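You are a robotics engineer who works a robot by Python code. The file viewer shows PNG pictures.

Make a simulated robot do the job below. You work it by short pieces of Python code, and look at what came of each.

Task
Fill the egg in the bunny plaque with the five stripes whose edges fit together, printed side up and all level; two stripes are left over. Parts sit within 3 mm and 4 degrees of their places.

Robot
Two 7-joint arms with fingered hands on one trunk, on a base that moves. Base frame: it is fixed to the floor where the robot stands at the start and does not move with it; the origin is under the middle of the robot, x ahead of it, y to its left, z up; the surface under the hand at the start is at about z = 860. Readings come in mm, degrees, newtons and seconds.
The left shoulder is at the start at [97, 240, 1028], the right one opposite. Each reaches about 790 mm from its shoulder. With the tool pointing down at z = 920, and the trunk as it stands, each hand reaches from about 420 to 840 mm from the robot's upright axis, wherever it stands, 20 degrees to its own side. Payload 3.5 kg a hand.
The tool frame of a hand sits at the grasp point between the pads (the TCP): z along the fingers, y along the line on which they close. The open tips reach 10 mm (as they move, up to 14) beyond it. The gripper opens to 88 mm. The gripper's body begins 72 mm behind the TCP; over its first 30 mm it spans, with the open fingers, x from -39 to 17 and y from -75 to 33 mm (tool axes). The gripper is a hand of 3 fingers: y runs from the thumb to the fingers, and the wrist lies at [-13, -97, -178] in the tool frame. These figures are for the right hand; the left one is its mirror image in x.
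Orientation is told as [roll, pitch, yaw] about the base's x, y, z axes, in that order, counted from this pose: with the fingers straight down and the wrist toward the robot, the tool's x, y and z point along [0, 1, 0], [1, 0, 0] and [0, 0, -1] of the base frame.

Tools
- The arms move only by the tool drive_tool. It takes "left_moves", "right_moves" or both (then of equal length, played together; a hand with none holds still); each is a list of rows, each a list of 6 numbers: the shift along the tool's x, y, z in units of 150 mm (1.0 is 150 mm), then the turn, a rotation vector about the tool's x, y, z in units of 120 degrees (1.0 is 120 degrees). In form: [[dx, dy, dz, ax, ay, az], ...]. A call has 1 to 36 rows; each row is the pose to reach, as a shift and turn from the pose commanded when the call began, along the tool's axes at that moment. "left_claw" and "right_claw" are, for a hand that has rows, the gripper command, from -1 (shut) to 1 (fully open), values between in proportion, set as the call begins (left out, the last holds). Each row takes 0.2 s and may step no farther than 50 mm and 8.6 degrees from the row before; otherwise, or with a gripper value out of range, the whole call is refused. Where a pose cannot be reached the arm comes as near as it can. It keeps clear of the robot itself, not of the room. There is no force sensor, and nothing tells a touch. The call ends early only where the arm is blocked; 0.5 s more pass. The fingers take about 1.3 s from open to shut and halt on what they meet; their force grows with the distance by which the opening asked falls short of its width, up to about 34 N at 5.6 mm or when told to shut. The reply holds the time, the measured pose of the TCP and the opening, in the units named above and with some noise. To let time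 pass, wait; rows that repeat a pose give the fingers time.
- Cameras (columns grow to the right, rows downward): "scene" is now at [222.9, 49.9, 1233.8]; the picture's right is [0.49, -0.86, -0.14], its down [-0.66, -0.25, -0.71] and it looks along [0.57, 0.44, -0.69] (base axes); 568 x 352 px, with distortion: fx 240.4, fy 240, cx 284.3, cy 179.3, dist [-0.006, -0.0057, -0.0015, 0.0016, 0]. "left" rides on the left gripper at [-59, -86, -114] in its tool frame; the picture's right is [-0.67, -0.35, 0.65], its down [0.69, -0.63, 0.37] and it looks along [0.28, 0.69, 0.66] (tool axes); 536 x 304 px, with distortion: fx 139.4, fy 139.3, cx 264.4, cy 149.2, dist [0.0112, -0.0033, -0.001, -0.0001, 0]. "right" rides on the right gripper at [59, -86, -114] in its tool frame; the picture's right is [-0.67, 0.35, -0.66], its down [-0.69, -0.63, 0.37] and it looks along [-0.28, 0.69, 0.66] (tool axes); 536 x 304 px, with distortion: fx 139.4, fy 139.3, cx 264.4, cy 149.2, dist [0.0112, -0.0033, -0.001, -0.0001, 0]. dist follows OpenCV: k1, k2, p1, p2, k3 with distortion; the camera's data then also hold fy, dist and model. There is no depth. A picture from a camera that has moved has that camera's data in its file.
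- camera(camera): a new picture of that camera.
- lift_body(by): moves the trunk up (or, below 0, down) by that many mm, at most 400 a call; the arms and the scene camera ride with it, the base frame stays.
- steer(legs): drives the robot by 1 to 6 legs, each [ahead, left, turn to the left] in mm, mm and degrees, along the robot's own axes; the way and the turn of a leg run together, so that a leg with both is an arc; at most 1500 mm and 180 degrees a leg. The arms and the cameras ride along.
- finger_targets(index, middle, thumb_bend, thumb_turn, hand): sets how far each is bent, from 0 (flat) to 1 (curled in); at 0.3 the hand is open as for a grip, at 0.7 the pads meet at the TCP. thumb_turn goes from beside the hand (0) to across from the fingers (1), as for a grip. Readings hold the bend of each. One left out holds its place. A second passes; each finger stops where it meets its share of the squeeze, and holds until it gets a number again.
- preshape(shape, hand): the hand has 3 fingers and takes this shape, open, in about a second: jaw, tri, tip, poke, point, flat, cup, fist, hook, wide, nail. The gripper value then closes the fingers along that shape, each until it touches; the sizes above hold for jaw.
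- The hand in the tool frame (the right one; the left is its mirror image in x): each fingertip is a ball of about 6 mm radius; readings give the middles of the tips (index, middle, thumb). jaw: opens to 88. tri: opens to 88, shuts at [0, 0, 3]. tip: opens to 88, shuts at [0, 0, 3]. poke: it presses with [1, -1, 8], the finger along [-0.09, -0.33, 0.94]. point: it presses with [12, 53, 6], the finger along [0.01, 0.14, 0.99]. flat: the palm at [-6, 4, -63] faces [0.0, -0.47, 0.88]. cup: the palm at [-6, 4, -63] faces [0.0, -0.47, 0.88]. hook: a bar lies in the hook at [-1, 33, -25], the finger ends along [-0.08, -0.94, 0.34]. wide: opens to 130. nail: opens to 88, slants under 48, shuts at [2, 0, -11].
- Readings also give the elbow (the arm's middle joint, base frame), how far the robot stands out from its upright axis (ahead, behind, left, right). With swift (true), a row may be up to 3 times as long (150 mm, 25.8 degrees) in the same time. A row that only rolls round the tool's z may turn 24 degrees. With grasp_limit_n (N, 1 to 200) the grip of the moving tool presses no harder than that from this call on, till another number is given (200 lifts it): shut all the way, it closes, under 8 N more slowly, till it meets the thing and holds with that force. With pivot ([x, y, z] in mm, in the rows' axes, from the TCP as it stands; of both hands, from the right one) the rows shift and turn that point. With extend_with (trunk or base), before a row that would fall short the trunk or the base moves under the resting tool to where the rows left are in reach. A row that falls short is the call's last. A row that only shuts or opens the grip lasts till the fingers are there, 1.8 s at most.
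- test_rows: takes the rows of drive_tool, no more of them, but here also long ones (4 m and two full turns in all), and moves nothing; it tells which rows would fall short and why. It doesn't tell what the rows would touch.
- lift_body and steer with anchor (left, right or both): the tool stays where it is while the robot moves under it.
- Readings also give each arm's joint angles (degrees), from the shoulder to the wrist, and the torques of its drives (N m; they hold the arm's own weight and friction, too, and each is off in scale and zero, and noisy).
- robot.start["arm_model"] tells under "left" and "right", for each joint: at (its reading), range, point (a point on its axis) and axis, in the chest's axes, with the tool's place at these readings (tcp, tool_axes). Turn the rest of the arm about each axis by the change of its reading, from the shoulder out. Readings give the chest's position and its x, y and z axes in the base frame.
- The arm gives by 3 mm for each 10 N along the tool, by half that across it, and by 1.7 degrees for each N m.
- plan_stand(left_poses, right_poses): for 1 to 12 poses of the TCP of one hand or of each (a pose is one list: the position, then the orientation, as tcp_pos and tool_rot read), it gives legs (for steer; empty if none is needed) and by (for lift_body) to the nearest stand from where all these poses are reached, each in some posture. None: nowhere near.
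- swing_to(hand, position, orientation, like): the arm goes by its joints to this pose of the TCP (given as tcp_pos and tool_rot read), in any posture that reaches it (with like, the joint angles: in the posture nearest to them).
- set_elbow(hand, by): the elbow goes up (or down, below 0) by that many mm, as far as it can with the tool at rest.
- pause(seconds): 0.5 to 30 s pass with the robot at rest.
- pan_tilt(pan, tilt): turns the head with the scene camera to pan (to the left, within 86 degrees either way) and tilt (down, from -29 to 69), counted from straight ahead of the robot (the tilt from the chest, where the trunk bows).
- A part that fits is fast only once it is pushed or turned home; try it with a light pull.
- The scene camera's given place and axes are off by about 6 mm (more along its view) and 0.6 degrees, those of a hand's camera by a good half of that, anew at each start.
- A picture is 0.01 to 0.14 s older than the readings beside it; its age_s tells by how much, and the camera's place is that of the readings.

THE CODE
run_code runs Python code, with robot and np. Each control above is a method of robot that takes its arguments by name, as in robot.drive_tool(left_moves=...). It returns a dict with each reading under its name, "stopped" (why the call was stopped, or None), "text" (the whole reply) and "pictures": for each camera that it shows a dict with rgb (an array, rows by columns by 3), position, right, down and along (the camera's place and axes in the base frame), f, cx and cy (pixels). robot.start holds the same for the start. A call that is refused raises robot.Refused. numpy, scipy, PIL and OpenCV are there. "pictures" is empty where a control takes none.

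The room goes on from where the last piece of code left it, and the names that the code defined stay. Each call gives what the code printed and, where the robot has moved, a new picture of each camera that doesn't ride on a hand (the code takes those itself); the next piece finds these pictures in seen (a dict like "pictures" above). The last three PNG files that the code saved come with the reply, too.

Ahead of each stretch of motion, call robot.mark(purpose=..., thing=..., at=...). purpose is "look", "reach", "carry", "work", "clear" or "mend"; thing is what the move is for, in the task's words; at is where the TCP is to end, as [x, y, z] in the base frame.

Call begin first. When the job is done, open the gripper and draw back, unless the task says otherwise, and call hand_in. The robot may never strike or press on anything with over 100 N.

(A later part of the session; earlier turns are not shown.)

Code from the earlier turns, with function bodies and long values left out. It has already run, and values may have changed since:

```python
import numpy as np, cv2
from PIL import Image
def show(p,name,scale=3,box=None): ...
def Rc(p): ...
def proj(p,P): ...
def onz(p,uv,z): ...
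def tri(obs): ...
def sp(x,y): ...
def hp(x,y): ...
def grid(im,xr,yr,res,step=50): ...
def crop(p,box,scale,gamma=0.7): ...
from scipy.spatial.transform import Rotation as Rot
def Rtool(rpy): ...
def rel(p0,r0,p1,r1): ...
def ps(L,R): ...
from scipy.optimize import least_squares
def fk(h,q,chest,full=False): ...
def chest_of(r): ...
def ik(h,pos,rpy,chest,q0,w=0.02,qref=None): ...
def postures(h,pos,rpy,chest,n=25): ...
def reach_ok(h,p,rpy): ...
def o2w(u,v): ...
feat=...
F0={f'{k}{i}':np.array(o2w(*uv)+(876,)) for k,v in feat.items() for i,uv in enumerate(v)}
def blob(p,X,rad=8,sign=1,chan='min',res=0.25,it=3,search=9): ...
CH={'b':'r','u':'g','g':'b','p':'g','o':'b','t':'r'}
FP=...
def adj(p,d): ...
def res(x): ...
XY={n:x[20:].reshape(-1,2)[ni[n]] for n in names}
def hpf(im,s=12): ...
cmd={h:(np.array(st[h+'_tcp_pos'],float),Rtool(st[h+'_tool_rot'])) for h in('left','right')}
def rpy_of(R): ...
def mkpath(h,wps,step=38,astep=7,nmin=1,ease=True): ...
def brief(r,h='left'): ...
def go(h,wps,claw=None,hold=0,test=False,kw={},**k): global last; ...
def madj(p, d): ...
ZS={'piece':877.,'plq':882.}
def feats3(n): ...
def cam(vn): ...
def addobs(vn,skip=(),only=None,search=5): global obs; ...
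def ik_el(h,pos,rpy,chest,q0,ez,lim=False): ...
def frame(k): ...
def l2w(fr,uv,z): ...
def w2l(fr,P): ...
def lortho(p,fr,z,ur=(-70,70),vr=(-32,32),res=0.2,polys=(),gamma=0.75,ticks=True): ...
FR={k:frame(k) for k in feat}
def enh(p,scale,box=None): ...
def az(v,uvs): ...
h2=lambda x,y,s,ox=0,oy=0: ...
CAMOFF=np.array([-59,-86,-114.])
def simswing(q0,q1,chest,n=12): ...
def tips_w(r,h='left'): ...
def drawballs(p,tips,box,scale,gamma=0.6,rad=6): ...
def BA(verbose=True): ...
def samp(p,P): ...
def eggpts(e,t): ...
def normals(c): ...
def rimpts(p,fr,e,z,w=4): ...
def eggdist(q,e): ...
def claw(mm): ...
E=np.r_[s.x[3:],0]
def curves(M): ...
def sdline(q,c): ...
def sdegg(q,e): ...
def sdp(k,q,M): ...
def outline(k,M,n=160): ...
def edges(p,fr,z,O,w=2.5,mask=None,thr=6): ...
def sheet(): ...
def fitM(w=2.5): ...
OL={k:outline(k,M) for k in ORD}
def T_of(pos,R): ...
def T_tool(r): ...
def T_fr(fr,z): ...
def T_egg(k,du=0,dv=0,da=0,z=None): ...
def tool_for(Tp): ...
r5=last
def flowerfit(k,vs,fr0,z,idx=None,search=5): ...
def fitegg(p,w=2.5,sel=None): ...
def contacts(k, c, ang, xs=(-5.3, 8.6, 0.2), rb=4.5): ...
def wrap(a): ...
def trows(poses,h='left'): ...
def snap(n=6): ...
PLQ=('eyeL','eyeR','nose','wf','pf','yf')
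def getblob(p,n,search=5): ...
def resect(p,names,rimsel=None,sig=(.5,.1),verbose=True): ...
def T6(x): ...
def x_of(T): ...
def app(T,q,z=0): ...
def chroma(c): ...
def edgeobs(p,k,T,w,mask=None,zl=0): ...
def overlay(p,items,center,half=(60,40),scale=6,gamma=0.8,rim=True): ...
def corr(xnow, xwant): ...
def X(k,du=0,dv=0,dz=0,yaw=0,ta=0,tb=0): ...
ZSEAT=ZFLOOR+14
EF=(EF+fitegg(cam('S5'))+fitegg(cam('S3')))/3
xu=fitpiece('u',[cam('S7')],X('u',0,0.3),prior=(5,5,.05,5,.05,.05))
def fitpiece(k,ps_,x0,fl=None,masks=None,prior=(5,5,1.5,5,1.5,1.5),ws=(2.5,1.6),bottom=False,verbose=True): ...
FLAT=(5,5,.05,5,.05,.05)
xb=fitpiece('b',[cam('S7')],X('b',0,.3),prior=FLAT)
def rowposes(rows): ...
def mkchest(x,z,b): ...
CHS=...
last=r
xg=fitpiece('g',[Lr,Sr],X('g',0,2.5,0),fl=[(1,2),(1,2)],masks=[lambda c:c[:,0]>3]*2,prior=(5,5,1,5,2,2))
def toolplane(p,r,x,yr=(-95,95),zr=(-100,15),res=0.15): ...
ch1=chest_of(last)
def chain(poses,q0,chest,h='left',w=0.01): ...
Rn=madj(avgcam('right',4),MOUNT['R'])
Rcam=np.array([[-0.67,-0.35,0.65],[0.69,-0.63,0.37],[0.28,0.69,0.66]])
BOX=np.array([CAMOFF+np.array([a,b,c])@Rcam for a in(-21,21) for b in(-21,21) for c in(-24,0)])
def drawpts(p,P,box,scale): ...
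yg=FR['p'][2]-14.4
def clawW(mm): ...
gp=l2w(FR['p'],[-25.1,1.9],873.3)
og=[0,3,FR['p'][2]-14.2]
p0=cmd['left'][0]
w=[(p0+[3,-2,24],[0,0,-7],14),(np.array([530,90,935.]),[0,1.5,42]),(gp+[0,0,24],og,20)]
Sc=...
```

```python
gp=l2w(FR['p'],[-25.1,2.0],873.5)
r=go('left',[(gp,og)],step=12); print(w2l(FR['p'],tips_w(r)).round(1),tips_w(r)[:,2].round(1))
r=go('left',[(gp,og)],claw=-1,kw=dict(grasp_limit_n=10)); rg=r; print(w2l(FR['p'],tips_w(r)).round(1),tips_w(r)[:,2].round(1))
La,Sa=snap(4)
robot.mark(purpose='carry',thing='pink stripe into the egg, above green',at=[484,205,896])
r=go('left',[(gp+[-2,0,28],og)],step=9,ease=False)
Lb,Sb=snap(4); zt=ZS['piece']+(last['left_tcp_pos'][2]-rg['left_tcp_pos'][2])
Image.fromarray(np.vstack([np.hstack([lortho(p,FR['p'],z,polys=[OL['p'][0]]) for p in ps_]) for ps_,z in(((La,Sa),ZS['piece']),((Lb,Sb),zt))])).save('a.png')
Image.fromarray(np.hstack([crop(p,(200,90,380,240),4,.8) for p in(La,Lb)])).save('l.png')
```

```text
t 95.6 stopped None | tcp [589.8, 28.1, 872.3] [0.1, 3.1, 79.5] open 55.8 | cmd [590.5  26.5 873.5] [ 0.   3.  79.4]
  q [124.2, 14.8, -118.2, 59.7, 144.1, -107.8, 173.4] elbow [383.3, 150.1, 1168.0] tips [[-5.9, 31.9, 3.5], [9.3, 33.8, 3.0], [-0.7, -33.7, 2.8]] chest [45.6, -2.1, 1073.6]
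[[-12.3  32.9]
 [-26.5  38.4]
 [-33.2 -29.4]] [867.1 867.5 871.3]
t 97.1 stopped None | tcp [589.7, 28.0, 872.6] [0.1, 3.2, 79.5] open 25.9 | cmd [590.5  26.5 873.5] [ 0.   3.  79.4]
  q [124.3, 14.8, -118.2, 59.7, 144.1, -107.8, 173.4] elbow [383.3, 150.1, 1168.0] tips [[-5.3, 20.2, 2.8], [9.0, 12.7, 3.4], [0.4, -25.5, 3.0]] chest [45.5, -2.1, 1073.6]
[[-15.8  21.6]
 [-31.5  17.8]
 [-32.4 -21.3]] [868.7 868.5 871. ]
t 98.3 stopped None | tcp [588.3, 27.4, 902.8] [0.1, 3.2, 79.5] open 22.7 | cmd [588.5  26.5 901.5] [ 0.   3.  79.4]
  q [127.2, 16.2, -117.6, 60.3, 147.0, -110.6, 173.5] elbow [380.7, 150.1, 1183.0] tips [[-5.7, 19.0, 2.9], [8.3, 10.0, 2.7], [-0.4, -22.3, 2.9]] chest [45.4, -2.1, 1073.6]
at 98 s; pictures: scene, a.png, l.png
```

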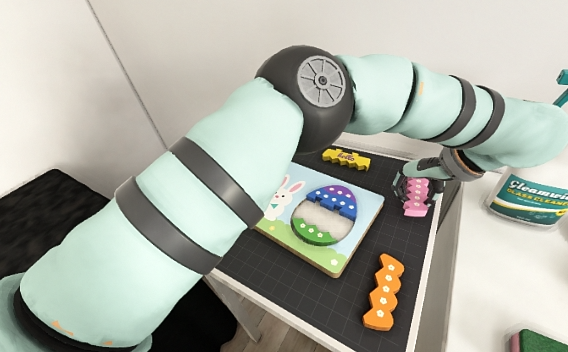

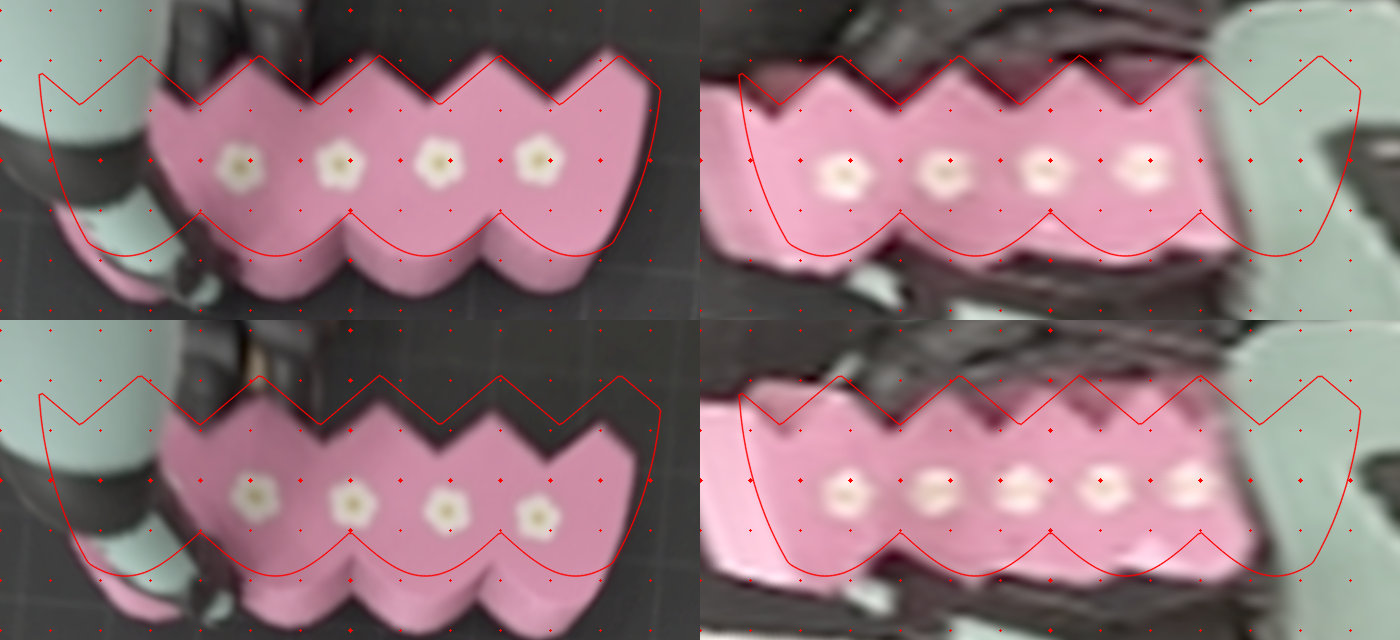

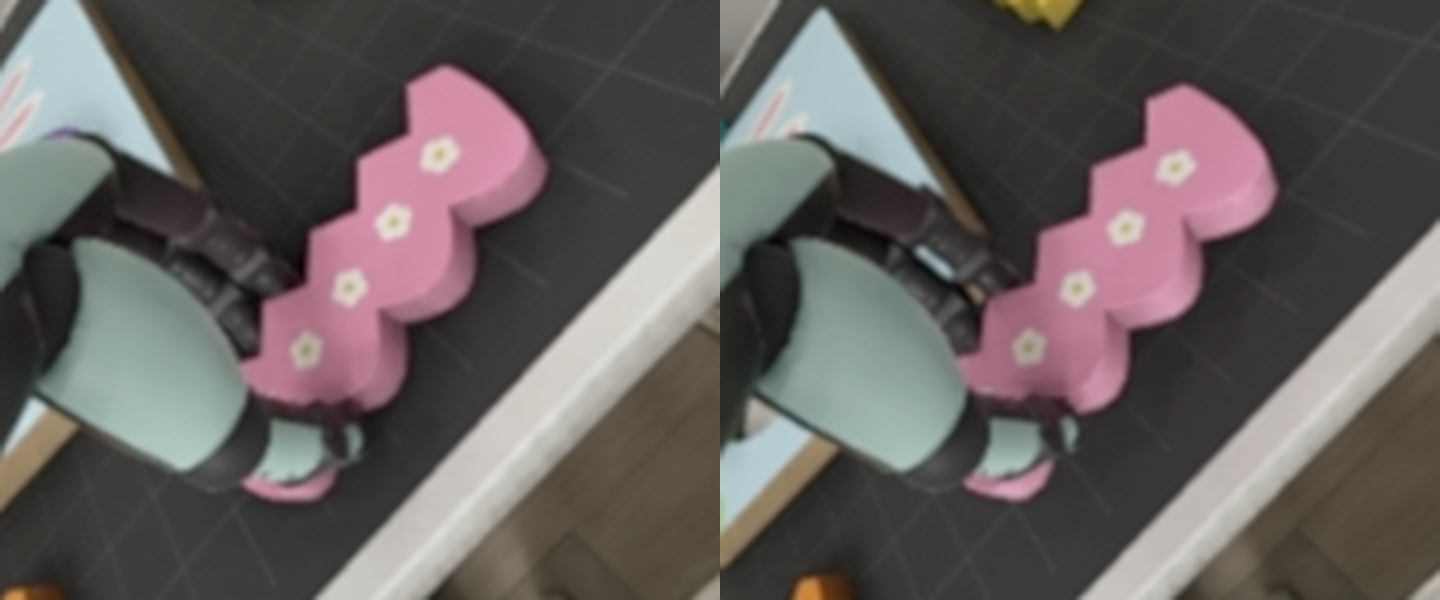

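```python
def x_from(fr,z): return x_of(T_fr(fr,z))
Lb,Sb=snap(8)
Sr=resect(Sb,['o0','o1','o2','o3','o4','wf','yf'],lambda q:q[:,1]<10,(1,.12))
def flowers3d(k,ps_,guess,idx):
    out={}
    for i in idx:
        ob=[]
        for p,g in zip(ps_,guess):
            b=blob(p,g[i],chan=CH[k],search=5,rad=7); ob.append((p,proj(p,b)))
        out[i]=tri(ob)
    return out
gL={i:l2w(FR['p'],q,zt) for i,q in zip((1,2,3,4),((-19,-3.5),(0.5,-4.7),(19.4,-6),(37.5,-7.3)))}
gS={i:l2w(FR['p'],q,zt) for i,q in zip((1,2,3,4),((-23,-2.3),(-6,-2),(11,-1.6),(27.5,-1)))}
F3=flowers3d('p',[Lb,Sr],[gL,gS],(1,2,3,4))
for i,(X_,e) in F3.items(): print(i,X_.round(1),e)
x0=x_from(FR['p'],zt-5); x0[:3]=app(np.linalg.inv(T_fr(EF,0)),F3[2][0])
Tn=T6(x0)@T_of([0,0,0],Rot.from_euler('y',9,degrees=True).as_matrix()); x0=x_of(Tn)
xp=fitpiece('p',[Lb,Sr],x0,fl=[(1,2,3,4),range(5)],masks=[lambda c:c[:,0]>-15,lambda c:c[:,0]>-70],prior=(5,5,5,5,8,8),ws=(3,2,1.6),bottom=True)
Tp=T6(xp); print('piece axes z comps',Tp[2,:2],np.degrees(np.arcsin(Tp[2,:2])))
print('tips in piece frame',app(np.linalg.inv(Tp),tips_w(last)).round(1))
Image.fromarray(np.hstack([overlay(p,[('p',xp)],Tp[:3,3],(70,70),5,rim=False) for p in(Lb,Sr)])).save('a.png')
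```

```text
resect 7 [-0.14  0.44  0.12 -0.   -0.02 -0.03] med px 0.04
1 [595.9  22.9 901.2] [array([0.3, 0.6]), array([-0.2, -0.3])]
2 [615.6  23.9 899. ] [array([0.3, 0.7]), array([-0.2, -0.3])]
3 [635.1  25.2 896.9] [array([0.3, 0.7]), array([-0.2, -0.3])]
4 [654.8  26.5 894.8] [array([0.2, 0.6]), array([-0.2, -0.3])]
p du 135.85 dv 166.88 z-seat 10.94 yaw 102.51 tilt -5.98 -1.55 sd [0.08 0.06 0.09 0.11 0.13 0.29] flowers [1.11 0.76 0.59 0.32 0.35 0.23 0.44 0.49 0.44] edges [223, 81, 327, 127]
piece axes z comps [-0.10749836 -0.00386539] [-6.17112677 -0.22147105]
tips in piece frame [[-16.2  21.9  -1.8]
 [-32.   16.8  -2.8]
 [-31.9 -16.6  -1.3]]
at 98 s; pictures: a.png
```

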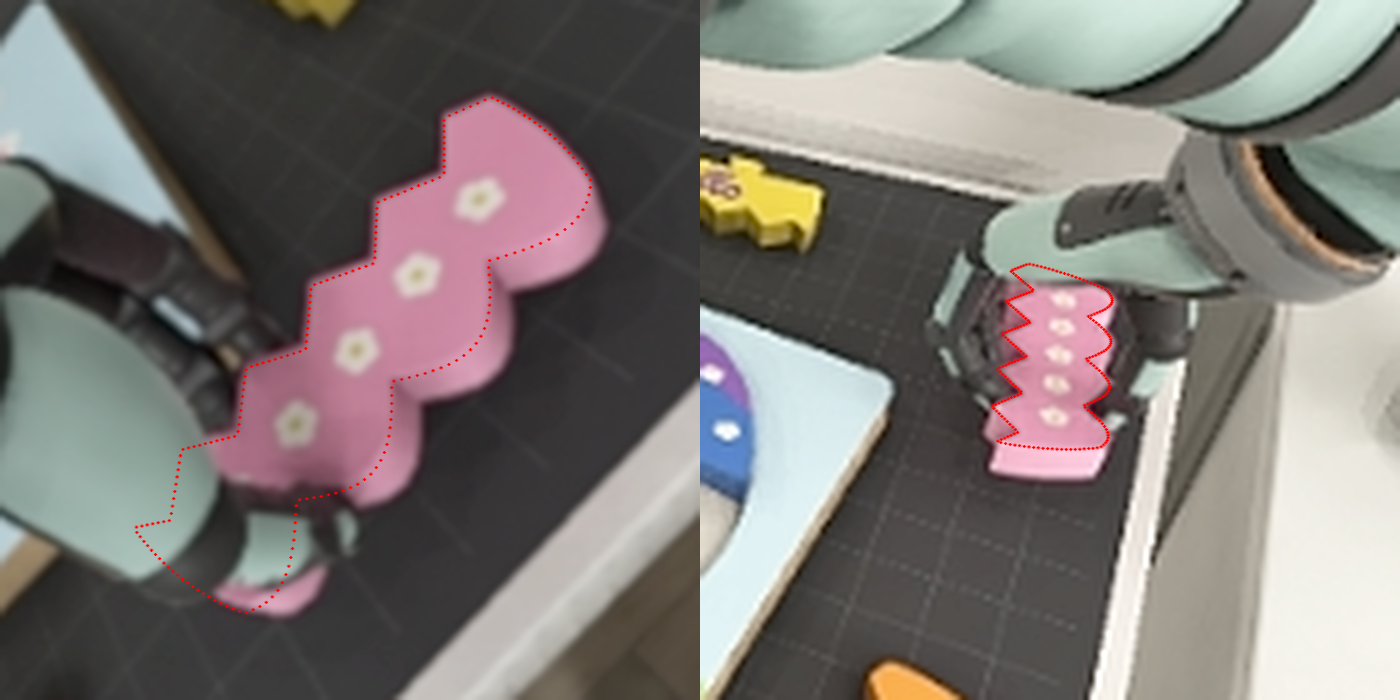

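```python
HT=np.linalg.inv(T_tool(last))@Tp
def rpy_tool(x): p,R=tool_for(T6(x)); return p,rpy_of(R)
print('sign check',T6(X('p',0,0,0,0,-3,2.5))[2,:2])
p1,o1=rpy_tool(X('p',-1,8,26,0,-2,2.5)); print(p1,o1)
p0=cmd['left'][0]; o0=rpy_of(cmd['left'][1])
w=[(p0+[-12,10,16],[o1[0],o1[1],72],12),(p1+[12,-22,4],[o1[0],o1[1],-6],26),(p1,o1,16)]
if go('left',w,test=True,astep=5.5):
    r=go('left',w,astep=5.5)
    Lc,Sc=snap(4); show(Lc,'l.png',2.6)
    Image.fromarray(np.hstack([crop(p,(200,90,380,240),4,.8) for p in(Lb,Lc)])).save('a.png')
```

```text
sign check [-0.04361939 -0.05228614]
[486.71049091 208.26376457 915.98793205] [ -3.90809392   3.98429915 -23.03181157]
23 every row is in reach
left fingertips at the last pose, as now bent (base frame): [[502.0, 196.0, 912.0], [499.0, 214.0, 912.0], [465.0, 218.0, 915.0]]
t 104.1 stopped None | tcp [486.6, 209.7, 916.2] [-4.1, 4.0, -22.9] open 23.3 | cmd [486.7 208.3 916. ] [ -3.9   4.  -23. ]
  q [114.7, 88.4, -102.4, 127.1, 92.6, -52.1, 62.1] elbow [247.2, 483.5, 1181.7] tips [[-5.5, 17.8, 2.8], [8.3, 10.0, 2.7], [1.0, -23.3, 2.0]] chest [44.0, -0.1, 1072.2]
at 104 s; pictures: scene, l.png, a.png
```

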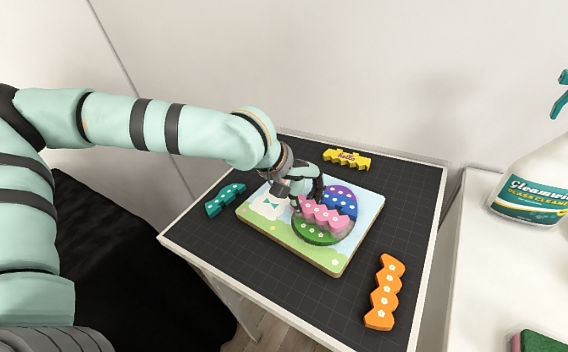

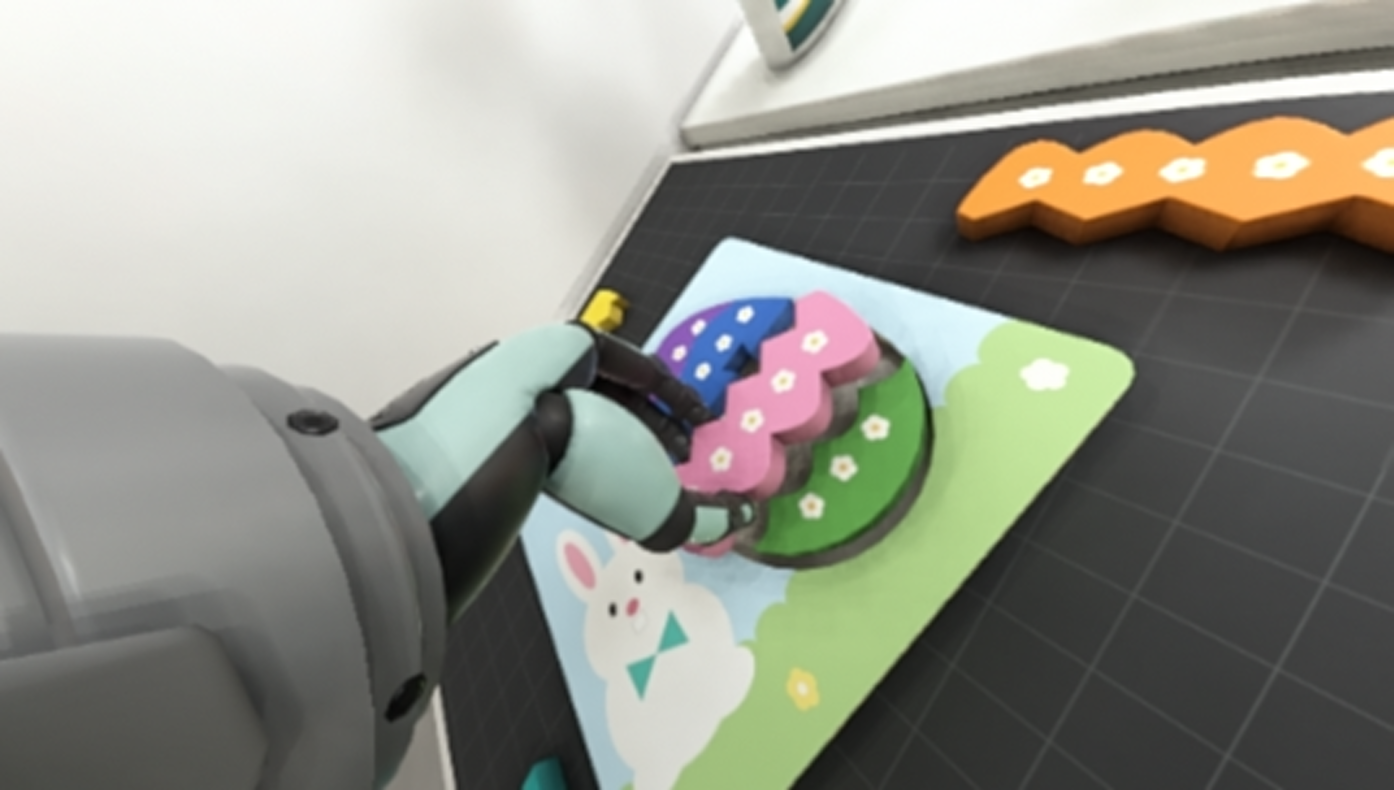

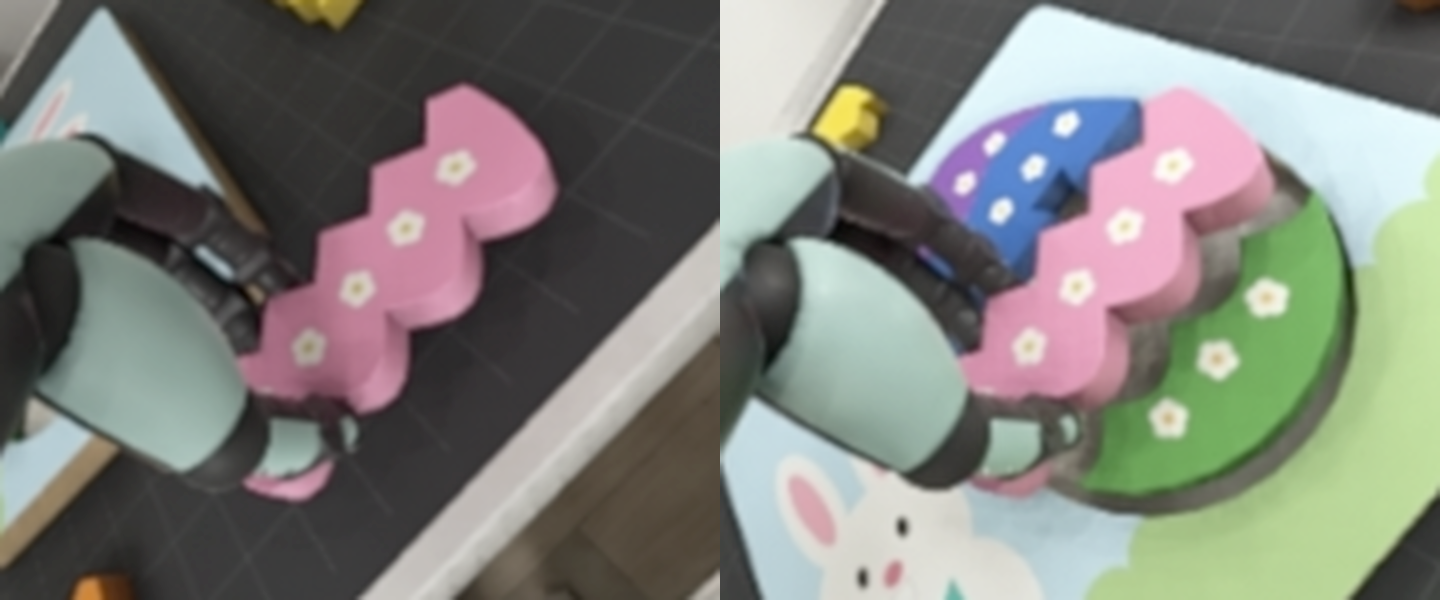

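```python
r=robot.lift_body(by=-125,anchor='left'); last=r; brief(r); print(r['right_tcp_pos'],r['right_tool_rot'],r['text'][-120:])
Lc,Sc=snap(8); show(Sc,'b.png',4,(160,20,440,230))
Sr=resect(Sc,['o0','o1','o2','o3','o4','wf','yf','t0','t1','t2','t3','t4','pf'],None,(1,.12)); Lr=resect(Lc,['o0','o1','o2','o3','wf','yf','eyeL','eyeR','nose'],None)
```

```text
t 106.7 stopped None | tcp [486.9, 209.9, 916.7] [-4.0, 3.9, -22.8] open 23.0 | cmd [486.7 208.3 916. ] [ -3.9   4.  -23. ]
  q [149.0, 101.5, -89.4, 130.0, 129.7, -84.4, 65.4] elbow [255.1, 498.8, 1042.7] tips [[-5.8, 18.0, 4.1], [8.3, 10.0, 2.7], [1.0, -23.3, 2.0]] chest [111.0, -0.7, 922.0]
[427.3, -273.1, 1022.8] [0.1, 8.3, 0.1] 2.0]
chest axes: [[0.8889, 0.0001, -0.4581], [0.0, 1.0, 0.0001], [0.4581, -0.0001, 0.8889]]
head pan, tilt: [30.5, 29.9]
resect 13 [ 0.13  0.24  0.19  0.01  0.03 -0.03] med px 0.04
resect 9 [ 0.22  0.74 -1.06  0.05 -0.05 -0.03] med px 0.05
at 107 s; pictures: scene, b.png
```

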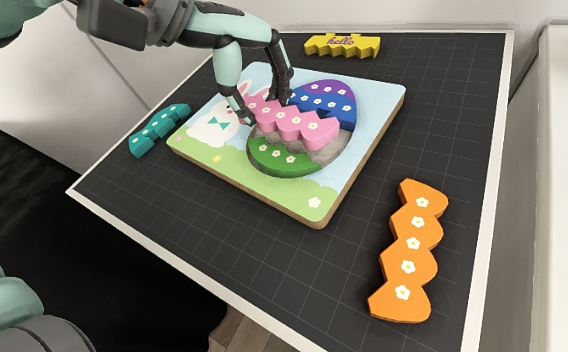

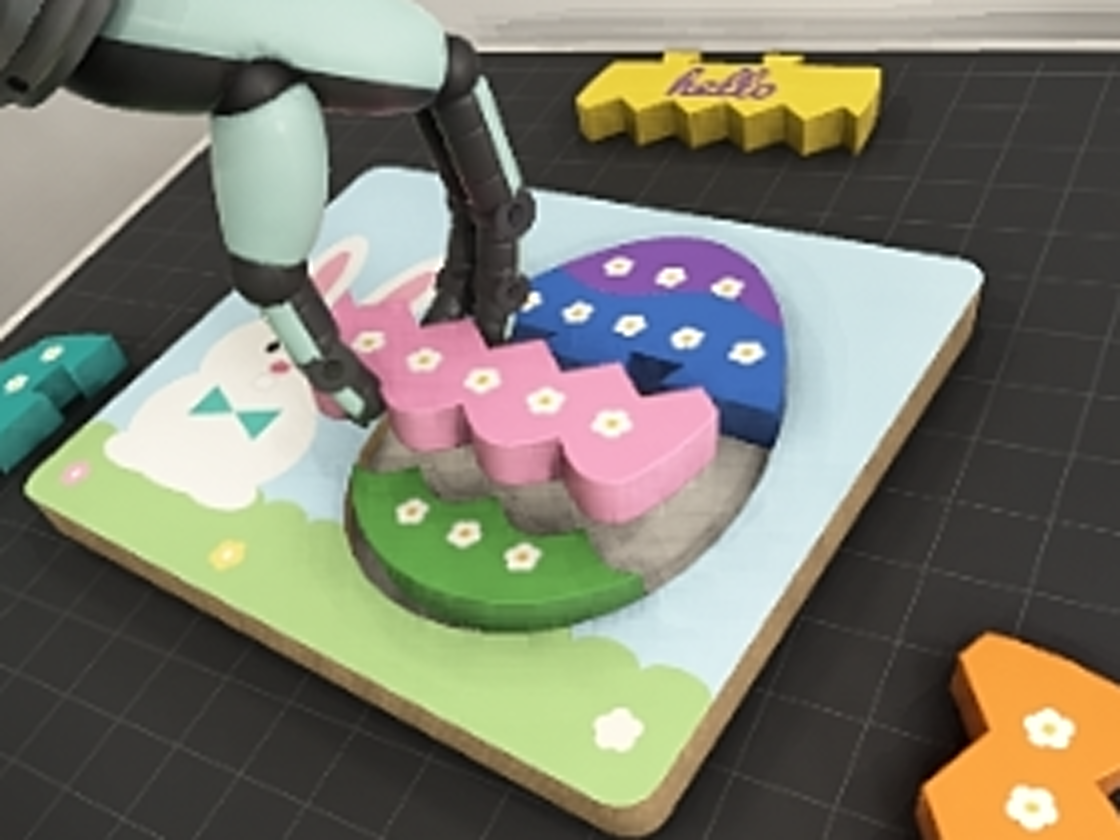

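```python
def resect2(p,pts,sig=(.7,.15),verbose=True):
    # pts: list of (xyz, channel, sign, radius)
    Xs=[];uv=[]
    for P_,ch,sg,rad in pts:
        b=blob(p,P_,chan=ch,sign=sg,rad=rad,search=4)
        if b is not None and np.isfinite(b).all() and np.linalg.norm(b-P_)<3.5: Xs.append(P_);uv.append(proj(p,b))
    Xs=np.array(Xs);uv=np.array(uv)
    s=least_squares(lambda d:np.r_[(proj(madj(p,d),Xs)-uv).ravel()/.12,np.repeat(d/np.repeat(sig,3)/20,400)],np.zeros(6),loss='cauchy',f_scale=1.5,x_scale=[1,1,1,.2,.2,.2])
    if verbose: print('resect',len(Xs),s.x.round(2),'px',(np.abs(s.fun[:2*len(Xs)]).reshape(-1,2).max(1)*.12).round(1))
    return madj(p,s.x)
def stat(names): return [(feats3(n),CH[n[0]],1,8) if n in F0 else (feats3(n),FP[n][2],FP[n][1],7 if n[0] in'en' else 9) for n in names]
def flowers_of(p,k,x,idx):
    n=len(feat[k]); U=(np.arange(n)-(n-1)/2)*20
    return [(blob(p,app(T6(x),[U[i],0])*[1,1,0]+[0,0,ZSEAT],chan=CH[k],rad=7,search=4),CH[k],1,7) for i in idx]
SN=['o0','o1','o2','o3','o4','wf','yf','t0','t1','t2','t3','t4','pf']
def look(pk,x0,bidx=(2,3,4),gidx=(0,1,2),fl=None,masks=None,Ln=('o0','o1','o2','wf','yf','eyeL','eyeR','nose'),n=8,prior=(5,5,3,5,3,3),pics=None,extra=()):
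    global xb,xu,xg,Lr,Sr,Lc,Sc
    Lc,Sc=snap(n) if pics is None else pics
    Sr=resect2(Sc,stat(SN),(1,.12))
    ref=flowers_of(Sr,'b',xb,bidx)+flowers_of(Sr,'u',xu,(1,2))+flowers_of(Sr,'g',xg,gidx)
    for k_,x_,i_ in extra: ref+=flowers_of(Sr,k_,x_,i_)
    Lr=resect2(Lc,stat(Ln)+ref)
    return fitpiece(pk,[Lr,Sr],x0,fl=fl,masks=masks,prior=prior,ws=(3,2,1.5),bottom=False)
xg=fitpiece('g',[Sr],X('g',1.5,5),prior=FLAT,masks=[lambda c:c[:,1]<8],ws=(3,2,1.5))
xp=look('p',x_of(T_tool(last)@HT),fl=[(1,2,3,4),(1,2,3,4)],masks=[lambda c:c[:,0]>-12]*2,pics=(Lc,Sc))
xg=fitpiece('g',[Lr,Sr],xg,prior=(5,5,1,5,1,1),masks=[lambda c:c[:,1]<8]*2)
print('tips in piece frame',app(np.linalg.inv(T6(xp)),tips_w(last)).round(1))
Image.fromarray(np.hstack([overlay(p,[('p',xp),('g',xg),('b',xb)],T6(xp)[:3,3]-[0,0,10],(70,70),5) for p in(Lr,Sr)])).save('a.png')
```

```text
g du 2.48 dv 4.80 z-seat 0.00 yaw -0.76 tilt 0.01 0.01 sd [0.12 0.06 0.05 0.18 0.05 0.05] flowers [0.13 0.12 0.19] edges [190]
resect 13 [ 0.13  0.24  0.19  0.01  0.03 -0.03] px [0.  0.  0.1 0.1 0.  0.3 0.2 0.1 0.1 0.1 0.1 0.1 0. ]
resect 16 [ 0.35  0.7  -1.12  0.07 -0.03 -0.03] px [0.  0.  0.  0.6 0.4 0.1 0.1 0.  0.1 0.  0.  0.1 0.1 0.1 0.2 0.1]
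p du -4.82 dv 8.51 z-seat 27.57 yaw 2.23 tilt -2.47 5.52 sd [0.05 0.09 0.12 0.13 0.19 0.17] flowers [0.12 0.02 0.07 0.04 0.09 0.22 0.31 0.5 ] edges [214, 214]
g du 2.60 dv 4.73 z-seat 0.21 yaw -0.98 tilt -0.28 0.17 sd [0.1  0.06 0.14 0.13 0.44 0.22] flowers [0.21 0.38 0.55 0.06 0.12 0.23] edges [186, 189]
tips in piece frame [[-13.1  21.   -4.3]
 [-28.9  17.5  -5. ]
 [-31.9 -16.4  -3.1]]
at 107 s; pictures: a.png
```

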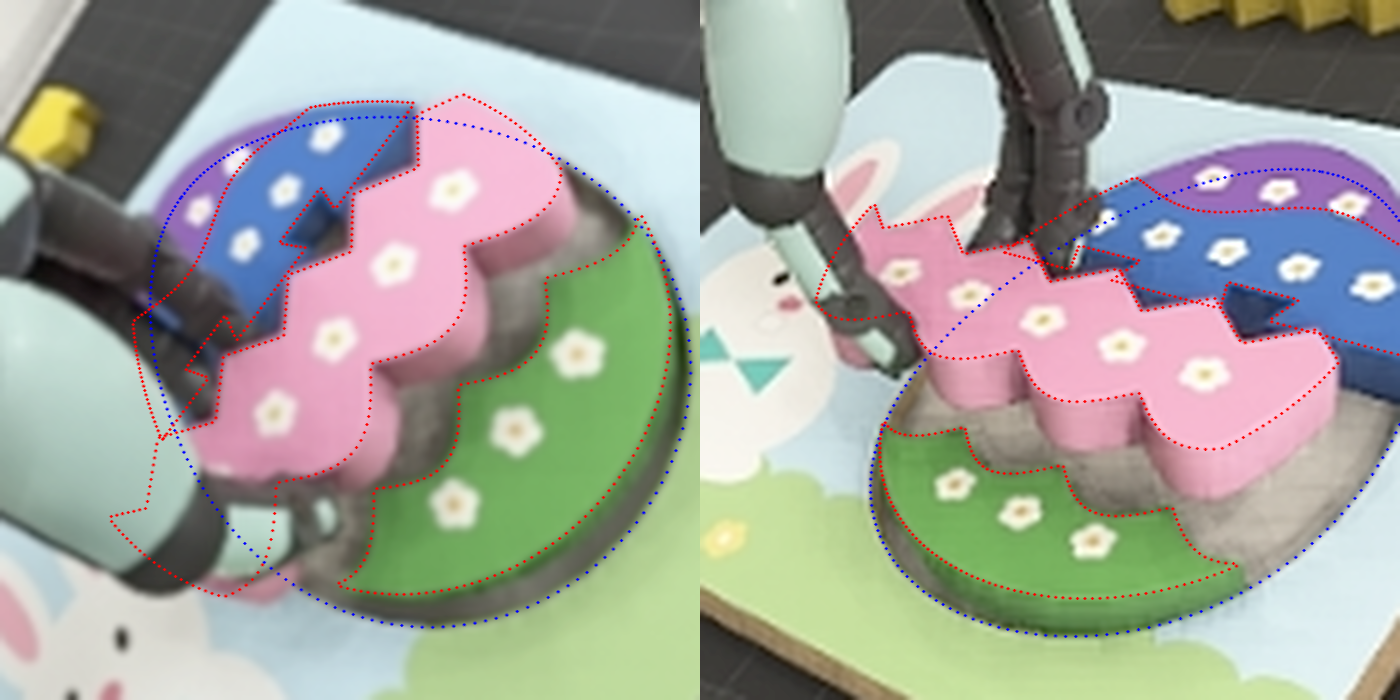

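```python
a=corr(xp,X('p',-0.6,9,13,0,-2.5,4.5))
robot.mark(purpose='carry',thing='pink stripe into the egg, above green',at=[float(v) for v in a[0]-[0,0,6]])
r=go('left',[a+(4,)],ease=False)
xp=look('p',X('p',-0.6,9,13,0,-2.5,4.5),fl=[(1,2,3,4),(1,2,3,4)],masks=[lambda c:c[:,0]>-12]*2)
print('tips in piece frame',app(np.linalg.inv(T6(xp)),tips_w(last)).round(1))
Image.fromarray(np.hstack([overlay(p,[('p',xp),('g',xg)],T6(xp)[:3,3]-[0,20,5],(58,58),6) for p in(Lr,Sr)])).save('a.png')
```

```text
t 108.0 stopped None | tcp [488.2, 204.4, 900.1] [-5.2, 3.9, -25.4] open 23.0 | cmd [487.4 203.7 900.9] [ -5.    3.9 -25.3]
  q [146.0, 101.7, -89.8, 130.9, 127.5, -79.7, 61.7] elbow [258.0, 497.2, 1036.1] tips [[-5.8, 18.0, 4.1], [8.3, 10.0, 2.7], [1.0, -23.3, 2.0]] chest [110.6, -0.5, 922.1]
resect 13 [ 0.24  0.11  0.01 -0.01  0.03 -0.02] px [0.  0.  0.1 0.  0.  0.3 0.2 0.  0.  0.  0.  0.  0.1]
resect 16 [ 0.61  0.58 -0.34  0.02 -0.13 -0.04] px [0.1 0.1 0.  0.6 0.5 0.1 0.  0.1 0.2 0.1 0.1 0.5 0.1 0.1 0.  0. ]
p du -0.72 dv 9.07 z-seat 12.22 yaw -0.20 tilt -3.25 3.79 sd [0.04 0.08 0.11 0.11 0.19 0.15] flowers [0.14 0.04 0.13 0.09 0.09 0.12 0.2  0.3 ] edges [214, 214]
tips in piece frame [[-12.1  21.5  -4.5]
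 [-28.   18.   -5.1]
 [-31.  -15.9  -3.6]]
at 108 s; pictures: scene, a.png
```

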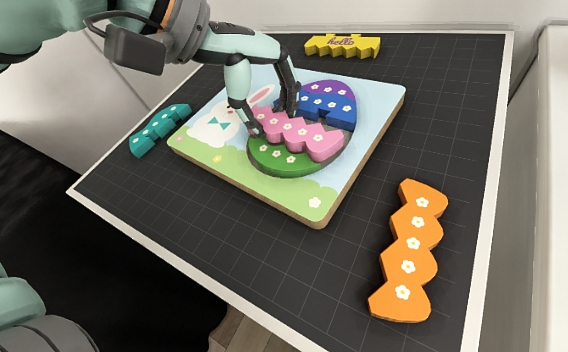

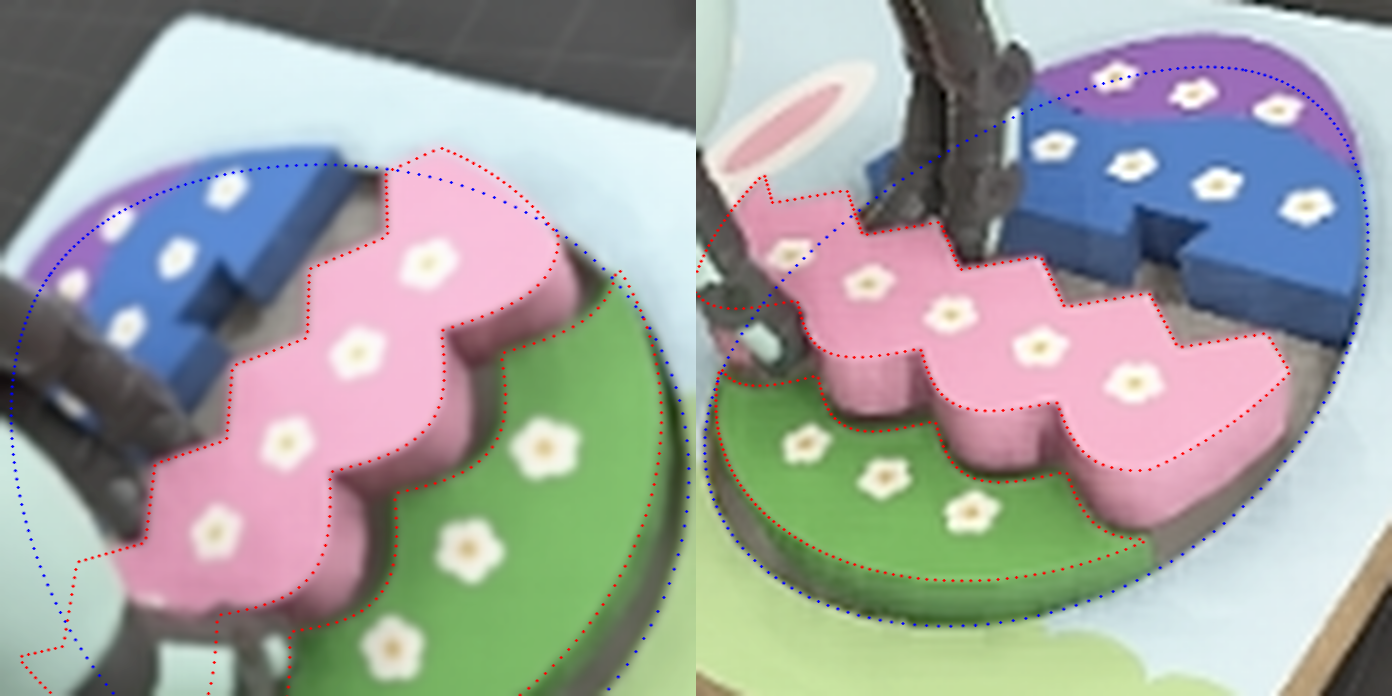

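```python
a=corr(xp,X('p',-0.3,9,8.3,0,xp[4],4.2)); b=corr(xp,X('p',1.2,8.7,7.0,0,xp[4],4.2))
r=go('left',[a+(3,),b+(2,)],ease=False)
xp=look('p',X('p',1.2,8.7,7,0,-3,4.2),fl=[(1,2,3,4),(1,2,3,4)],masks=[lambda c:c[:,0]>-12]*2)
def wallgap(k,x):
    # gap to the wall, of the stripe's bottom outline, left and right
    P=app(T6(x),OL[k][0],-14); q=w2l(EF,P); d=-sdegg(q,E); L=q[:,0]<0
    iL=np.where(L)[0][d[L].argmin()]; iR=np.where(~L)[0][d[~L].argmin()]
    print('wall gap left %.2f (z %.1f) right %.2f (z %.1f); rim z %.1f'%(d[iL],P[iL,2],d[iR],P[iR,2],ZS['plq']))
wallgap('p',xp)
Image.fromarray(np.hstack([overlay(p,[('p',xp),('g',xg)],T6(xp)[:3,3]-[0,20,5],(58,58),6) for p in(Lr,Sr)])).save('a.png')
```

```text
t 109.0 stopped None | tcp [487.1, 203.4, 896.9] [-4.7, 4.1, -25.2] open 23.1 | cmd [486.7 201.9 895.9] [ -4.6   4.  -25.1]
  q [145.7, 101.4, -89.8, 131.6, 126.5, -79.6, 62.6] elbow [259.4, 499.4, 1039.4] tips [[-5.8, 18.0, 4.1], [8.3, 10.0, 2.7], [1.0, -23.3, 2.0]] chest [110.5, -0.6, 922.2]
resect 13 [ 0.06 -0.02 -0.18  0.01  0.02 -0.03] px [0.  0.  0.1 0.  0.  0.3 0.3 0.1 0.  0.1 0.  0.  0.1]
resect 16 [-0.53  0.73 -0.19  0.13 -0.06 -0.07] px [0.2 0.  0.1 0.7 0.5 0.  0.1 0.1 0.2 0.1 0.1 0.5 0.  0.1 0.2 0. ]
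p du 0.69 dv 8.94 z-seat 7.80 yaw -0.56 tilt -3.52 4.37 sd [0.04 0.1  0.14 0.13 0.19 0.17] flowers [0.15 0.11 0.16 0.13 0.13 0.18 0.18 0.29] edges [214, 214]
wall gap left 0.35 (z 885.5) right 1.23 (z 876.3); rim z 879.0
at 109 s; pictures: scene, a.png
```

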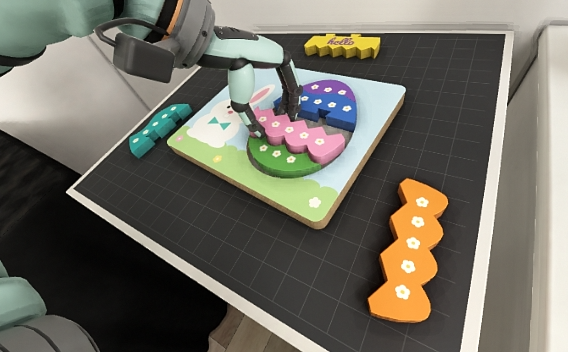

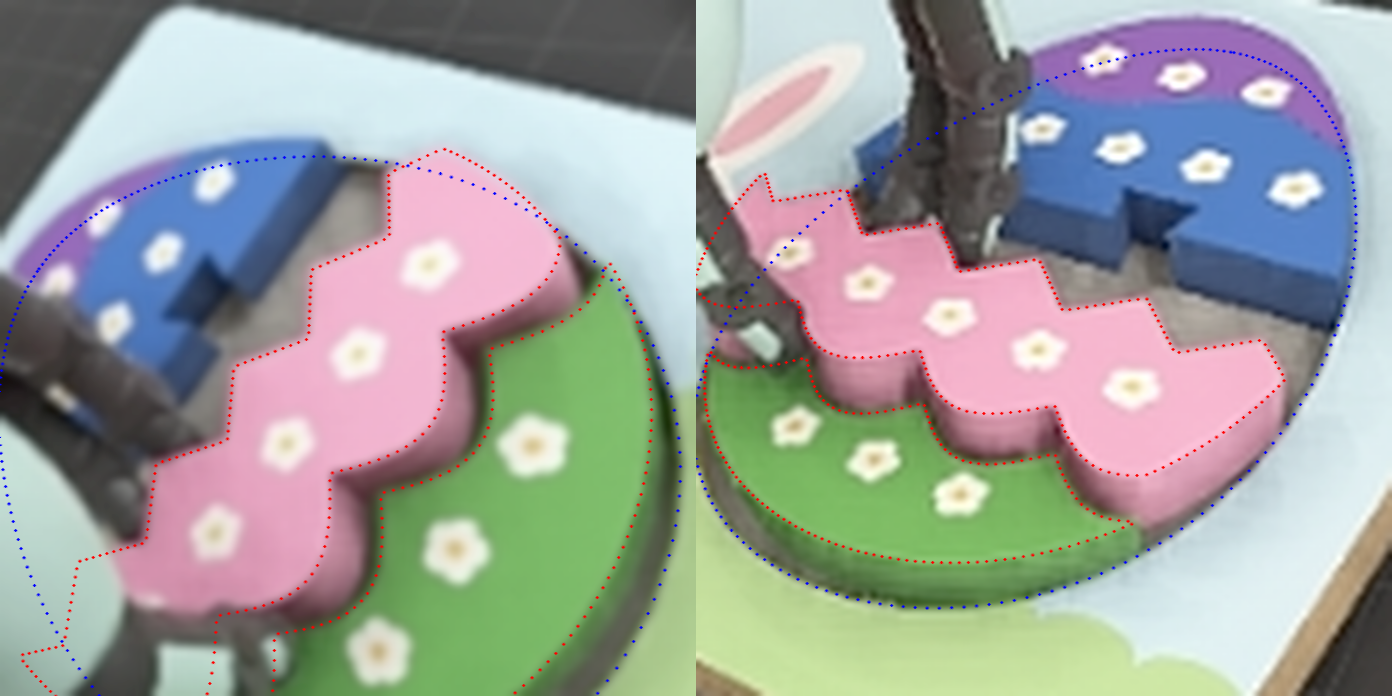

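```python
def nudge(du=0,dv=0,dz=0): 
    p,R=cmd['left']; return (p+l2w(np.r_[0,0,EF[2]],[du,dv],dz),R)
r=go('left',[nudge(1.1,-0.2,-0.8)])
xp=look('p',xp+[1,0,-.8,0,0,0],fl=[(1,2,3,4),(1,2,3,4)],masks=[lambda c:c[:,0]>-12]*2,n=6); wallgap('p',xp)
```

```text
t 109.6 stopped None | tcp [485.2, 202.4, 896.9] [-4.8, 4.2, -25.2] open 22.1 | cmd [486.4 200.8 895.1] [ -4.6   4.  -25.1]
  q [145.7, 101.2, -89.8, 131.6, 126.6, -79.7, 62.9] elbow [260.2, 497.6, 1036.7] tips [[-5.8, 18.0, 4.1], [8.3, 10.0, 2.7], [0.4, -23.3, 1.6]] chest [110.3, -0.3, 921.5]
resect 13 [-0.07  0.07 -0.28 -0.01  0.01 -0.02] px [0.1 0.  0.1 0.  0.  0.6 0.4 0.1 0.1 0.1 0.  0.1 0.3]
resect 16 [ 0.8  -0.71 -0.57  0.11  0.01 -0.09] px [0.  0.1 0.1 1.1 0.6 0.1 0.  0.  0.6 0.1 0.2 1.  0.1 0.3 0.2 0.1]
p du 1.57 dv 7.85 z-seat 7.95 yaw -2.29 tilt -2.99 3.98 sd [0.04 0.1  0.14 0.13 0.2  0.18] flowers [0.16 0.13 0.15 0.09 0.14 0.14 0.12 0.26] edges [214, 214]
wall gap left 1.85 (z 885.2) right -0.26 (z 877.1); rim z 879.0
at 110 s; pictures: scene
```

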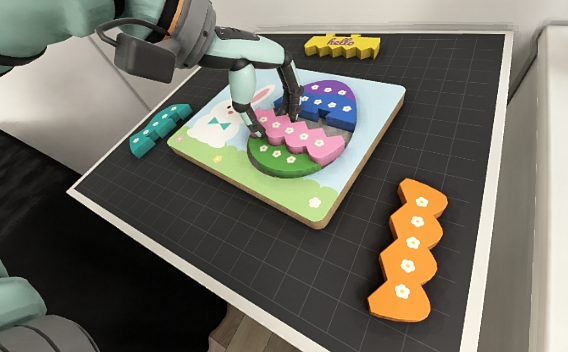

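```python
PL0={n:w2l(EF,XY[n]) for n in PLQ}; EF0=EF.copy()
FIX=['o0','o1','o2','o3','o4','t0','t1','t2','t3','t4']
def setplaque(fr):
    global EF
    EF=np.array(fr,float)
    for n in PLQ: XY[n]=l2w(EF,PL0[n],0)[:2]
def plaque(Sc,names,fix=FIX,rimsel=None):
    # joint fit of the head camera's small offset and the plaque's pose
    of=[(feats3(n),getblob(Sc,n,4)) for n in fix]; of=[(a,proj(Sc,b)) for a,b in of if b is not None and np.linalg.norm(a-b)<3]
    op=[(n,getblob(Sc,n,4)) for n in names]; op=[(PL0[n],proj(Sc,b)) for n,b in op if b is not None and np.linalg.norm(b-feats3(n))<4]
    ruv=None
    if rimsel is not None:
        Pw=rimpts(Sc,EF,E,ZS['plq'],2.2); Pw=Pw[rimsel(w2l(EF,Pw))]; ruv=proj(Sc,Pw)
    def res(x):
        q=madj(Sc,x[:6]); r=[(proj(q,a)-uv)/.1 for a,uv in of]+[(proj(q,l2w(x[6:],a,ZS['plq']))-uv)/.1 for a,uv in op]
        if ruv is not None: r.append(sdegg(w2l(x[6:],onz(q,ruv,ZS['plq'])),E)/.5)
        return np.concatenate(r+[np.repeat(x[:6]/np.repeat([.4,.05],3)/20,400)])
    s=least_squares(res,np.r_[np.zeros(6),EF],loss='cauchy',f_scale=1.5,x_scale=[1,1,1,.2,.2,.2,1,1,.3])
    setplaque(s.x[6:]); n=len(of)+len(op)
    print('plaque moved',(EF-EF0).round(2),'cam',s.x[:6].round(2),'px',(np.abs(s.fun[:2*n]).reshape(-1,2).max(1)*.1).round(1))
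    return madj(Sc,s.x[:6])
def look(pk,x0,bidx=(2,3,4),gidx=(0,1,2),fl=None,masks=None,Ln=('wf','yf','eyeL','eyeR','nose','o0','o1'),Sn=('wf','yf','pf'),n=8,prior=(5,5,3,5,3,3),pics=None,extra=(),bottom=False):
    global Lr,Sr,Lc,Sc
    Lc,Sc=snap(n) if pics is None else pics
    Sr=plaque(Sc,Sn)
    ref=flowers_of(Sr,'b',xb,bidx)+flowers_of(Sr,'u',xu,(1,2))+flowers_of(Sr,'g',xg,gidx)
    for k_,x_,i_ in extra: ref+=flowers_of(Sr,k_,x_,i_)
    Lr=resect2(Lc,stat(Ln)+ref)
    return fitpiece(pk,[Lr,Sr],x0,fl=fl,masks=masks,prior=prior,ws=(3,2,1.5),bottom=bottom)
xp=look('p',xp,fl=[(1,2,3,4),(1,2,3,4)],masks=[lambda c:c[:,0]>-12]*2); wallgap('p',xp)
xg=fitpiece('g',[Sr],xg*[1,1,0,1,0,0]+[0,0,ZSEAT,0,0,0],prior=FLAT,masks=[lambda c:c[:,1]<8])
_=fitpiece('b',[Sr],xb,fl=[(2,3,4)],prior=FLAT,masks=[lambda c:c[:,0]>-8]); _=fitpiece('u',[Sr],xu,prior=FLAT)
Image.fromarray(np.hstack([overlay(p,[('p',xp),('g',xg)],T6(xp)[:3,3]-[0,20,5],(58,58),6) for p in(Lr,Sr)])).save('a.png')
```

```text
plaque moved [-0.6  -0.33 -0.03] cam [-0.06  0.1  -0.28 -0.01  0.01 -0.01] px [0.1 0.  0.1 0.  0.  0.1 0.1 0.  0.  0.1 0.  0.  0.1]
resect 15 [ 1.04 -0.49 -0.47  0.07  0.03 -0.  ] px [0.  0.2 0.1 0.  0.1 0.  0.1 0.5 0.1 0.1 0.9 0.  0.1 0.1 0. ]
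p du 1.21 dv 8.24 z-seat 7.98 yaw -2.22 tilt -3.00 3.92 sd [0.04 0.08 0.11 0.12 0.19 0.15] flowers [0.17 0.06 0.1  0.09 0.09 0.08 0.08 0.22] edges [214, 214]
wall gap left 1.46 (z 885.2) right 0.11 (z 877.2); rim z 879.0
g du 2.37 dv 4.98 z-seat -0.00 yaw -0.72 tilt -0.01 0.01 sd [0.1  0.06 0.05 0.14 0.05 0.05] flowers [0.09 0.2  0.29] edges [187]
b du 0.04 dv 0.07 z-seat 0.02 yaw 0.33 tilt 0.02 0.03 sd [0.15 0.13 0.05 0.25 0.05 0.05] flowers [0.42 0.34 0.59] edges [199]
u du -0.41 dv -0.43 z-seat -0.02 yaw 0.21 tilt -0.03 -0.02 sd [0.13 0.1  0.05 0.24 0.05 0.05] flowers [0.11 0.08 0.03] edges [214]
at 110 s; pictures: a.png
```

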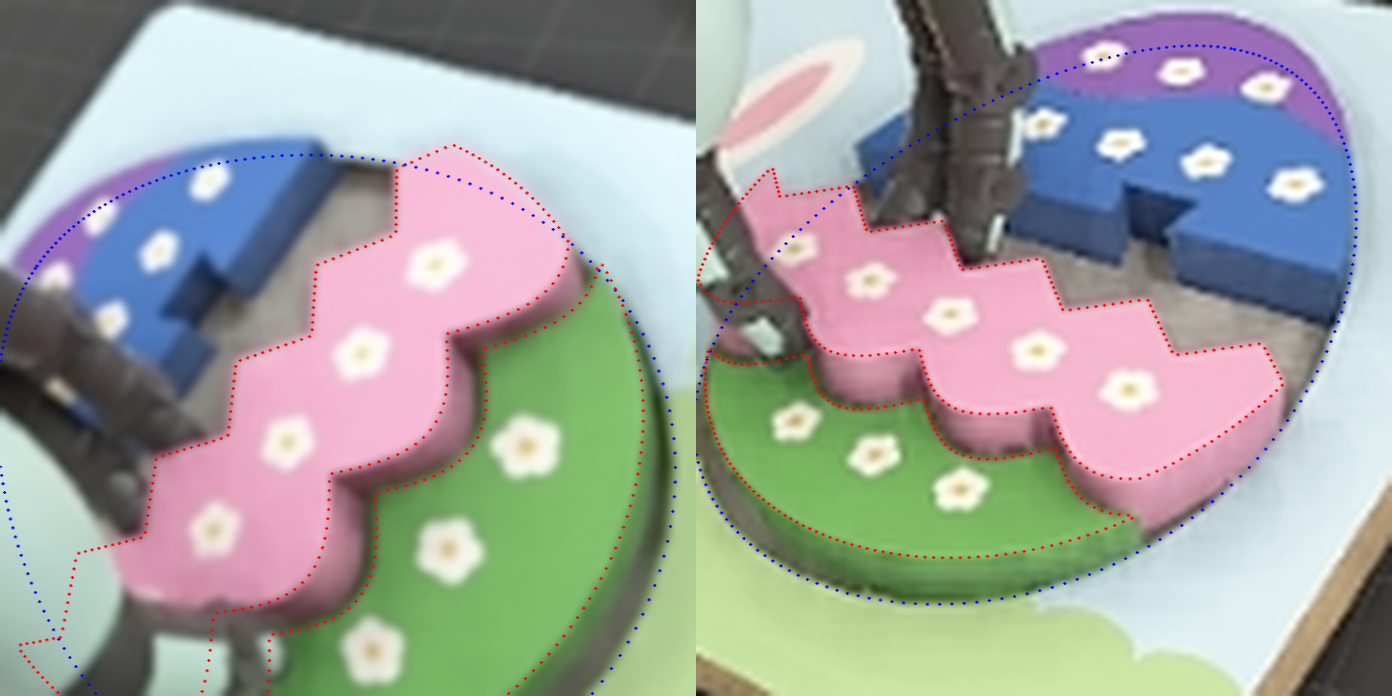

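```python
robot.mark(purpose='clear',thing='pink stripe',at=[float(v) for v in cmd['left'][0]+[0,0,2]])
r=go('left',[nudge(-0.3,0,1.5)],claw=clawW(38),hold=3)
xp=look('p',X('p',0.5,8.2,0,-2,0,0),fl=[(1,2,3,4),(1,2,3,4)],masks=[lambda c:c[:,0]>-12]*2,n=6,prior=(5,5,4,5,4,4)); wallgap('p',xp)
xg=fitpiece('g',[Sr],xg,prior=FLAT,masks=[lambda c:c[:,1]<8])
Image.fromarray(np.hstack([overlay(p,[('p',xp),('g',xg)],T6(xp)[:3,3]-[0,0,5],(70,70),5) for p in(Lr,Sr)])).save('a.png')
```

```text
t 110.9 stopped None | tcp [485.2, 202.6, 896.5] [-4.6, 4.1, -25.2] open 41.6 | cmd [486.4 201.1 896.6] [ -4.6   4.  -25.1]
  q [145.7, 101.3, -89.7, 131.8, 126.5, -79.6, 62.9] elbow [257.3, 499.4, 1036.3] tips [[-5.1, 24.7, 2.5], [9.2, 25.3, 3.6], [0.0, -29.6, 3.2]] chest [110.7, 0.0, 921.3]
plaque moved [-1.2  -0.55 -0.1 ] cam [-0.07  0.05 -0.07 -0.01  0.01 -0.01] px [0.  0.  0.1 0.  0.  0.1 0.  0.  0.  0.  0.  0.  0. ]
resect 15 [ 0.87 -0.41 -0.34  0.08 -0.03 -0.  ] px [0.1 0.2 0.1 0.  0.  0.1 0.1 0.8 0.1 0.1 1.7 0.  0.1 0.1 0. ]
p du -0.16 dv 8.31 z-seat -0.17 yaw -2.51 tilt -1.36 0.25 sd [0.04 0.09 0.13 0.13 0.22 0.17] flowers [0.03 0.08 0.11 0.1  0.11 0.2  0.2  0.33] edges [214, 214]
wall gap left 0.98 (z 873.6) right 0.35 (z 873.3); rim z 879.0
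g du 2.40 dv 4.90 z-seat 0.00 yaw -0.73 tilt -0.00 0.02 sd [0.11 0.06 0.05 0.15 0.05 0.05] flowers [0.29 0.27 0.4 ] edges [183]
at 111 s; pictures: scene, a.png
```

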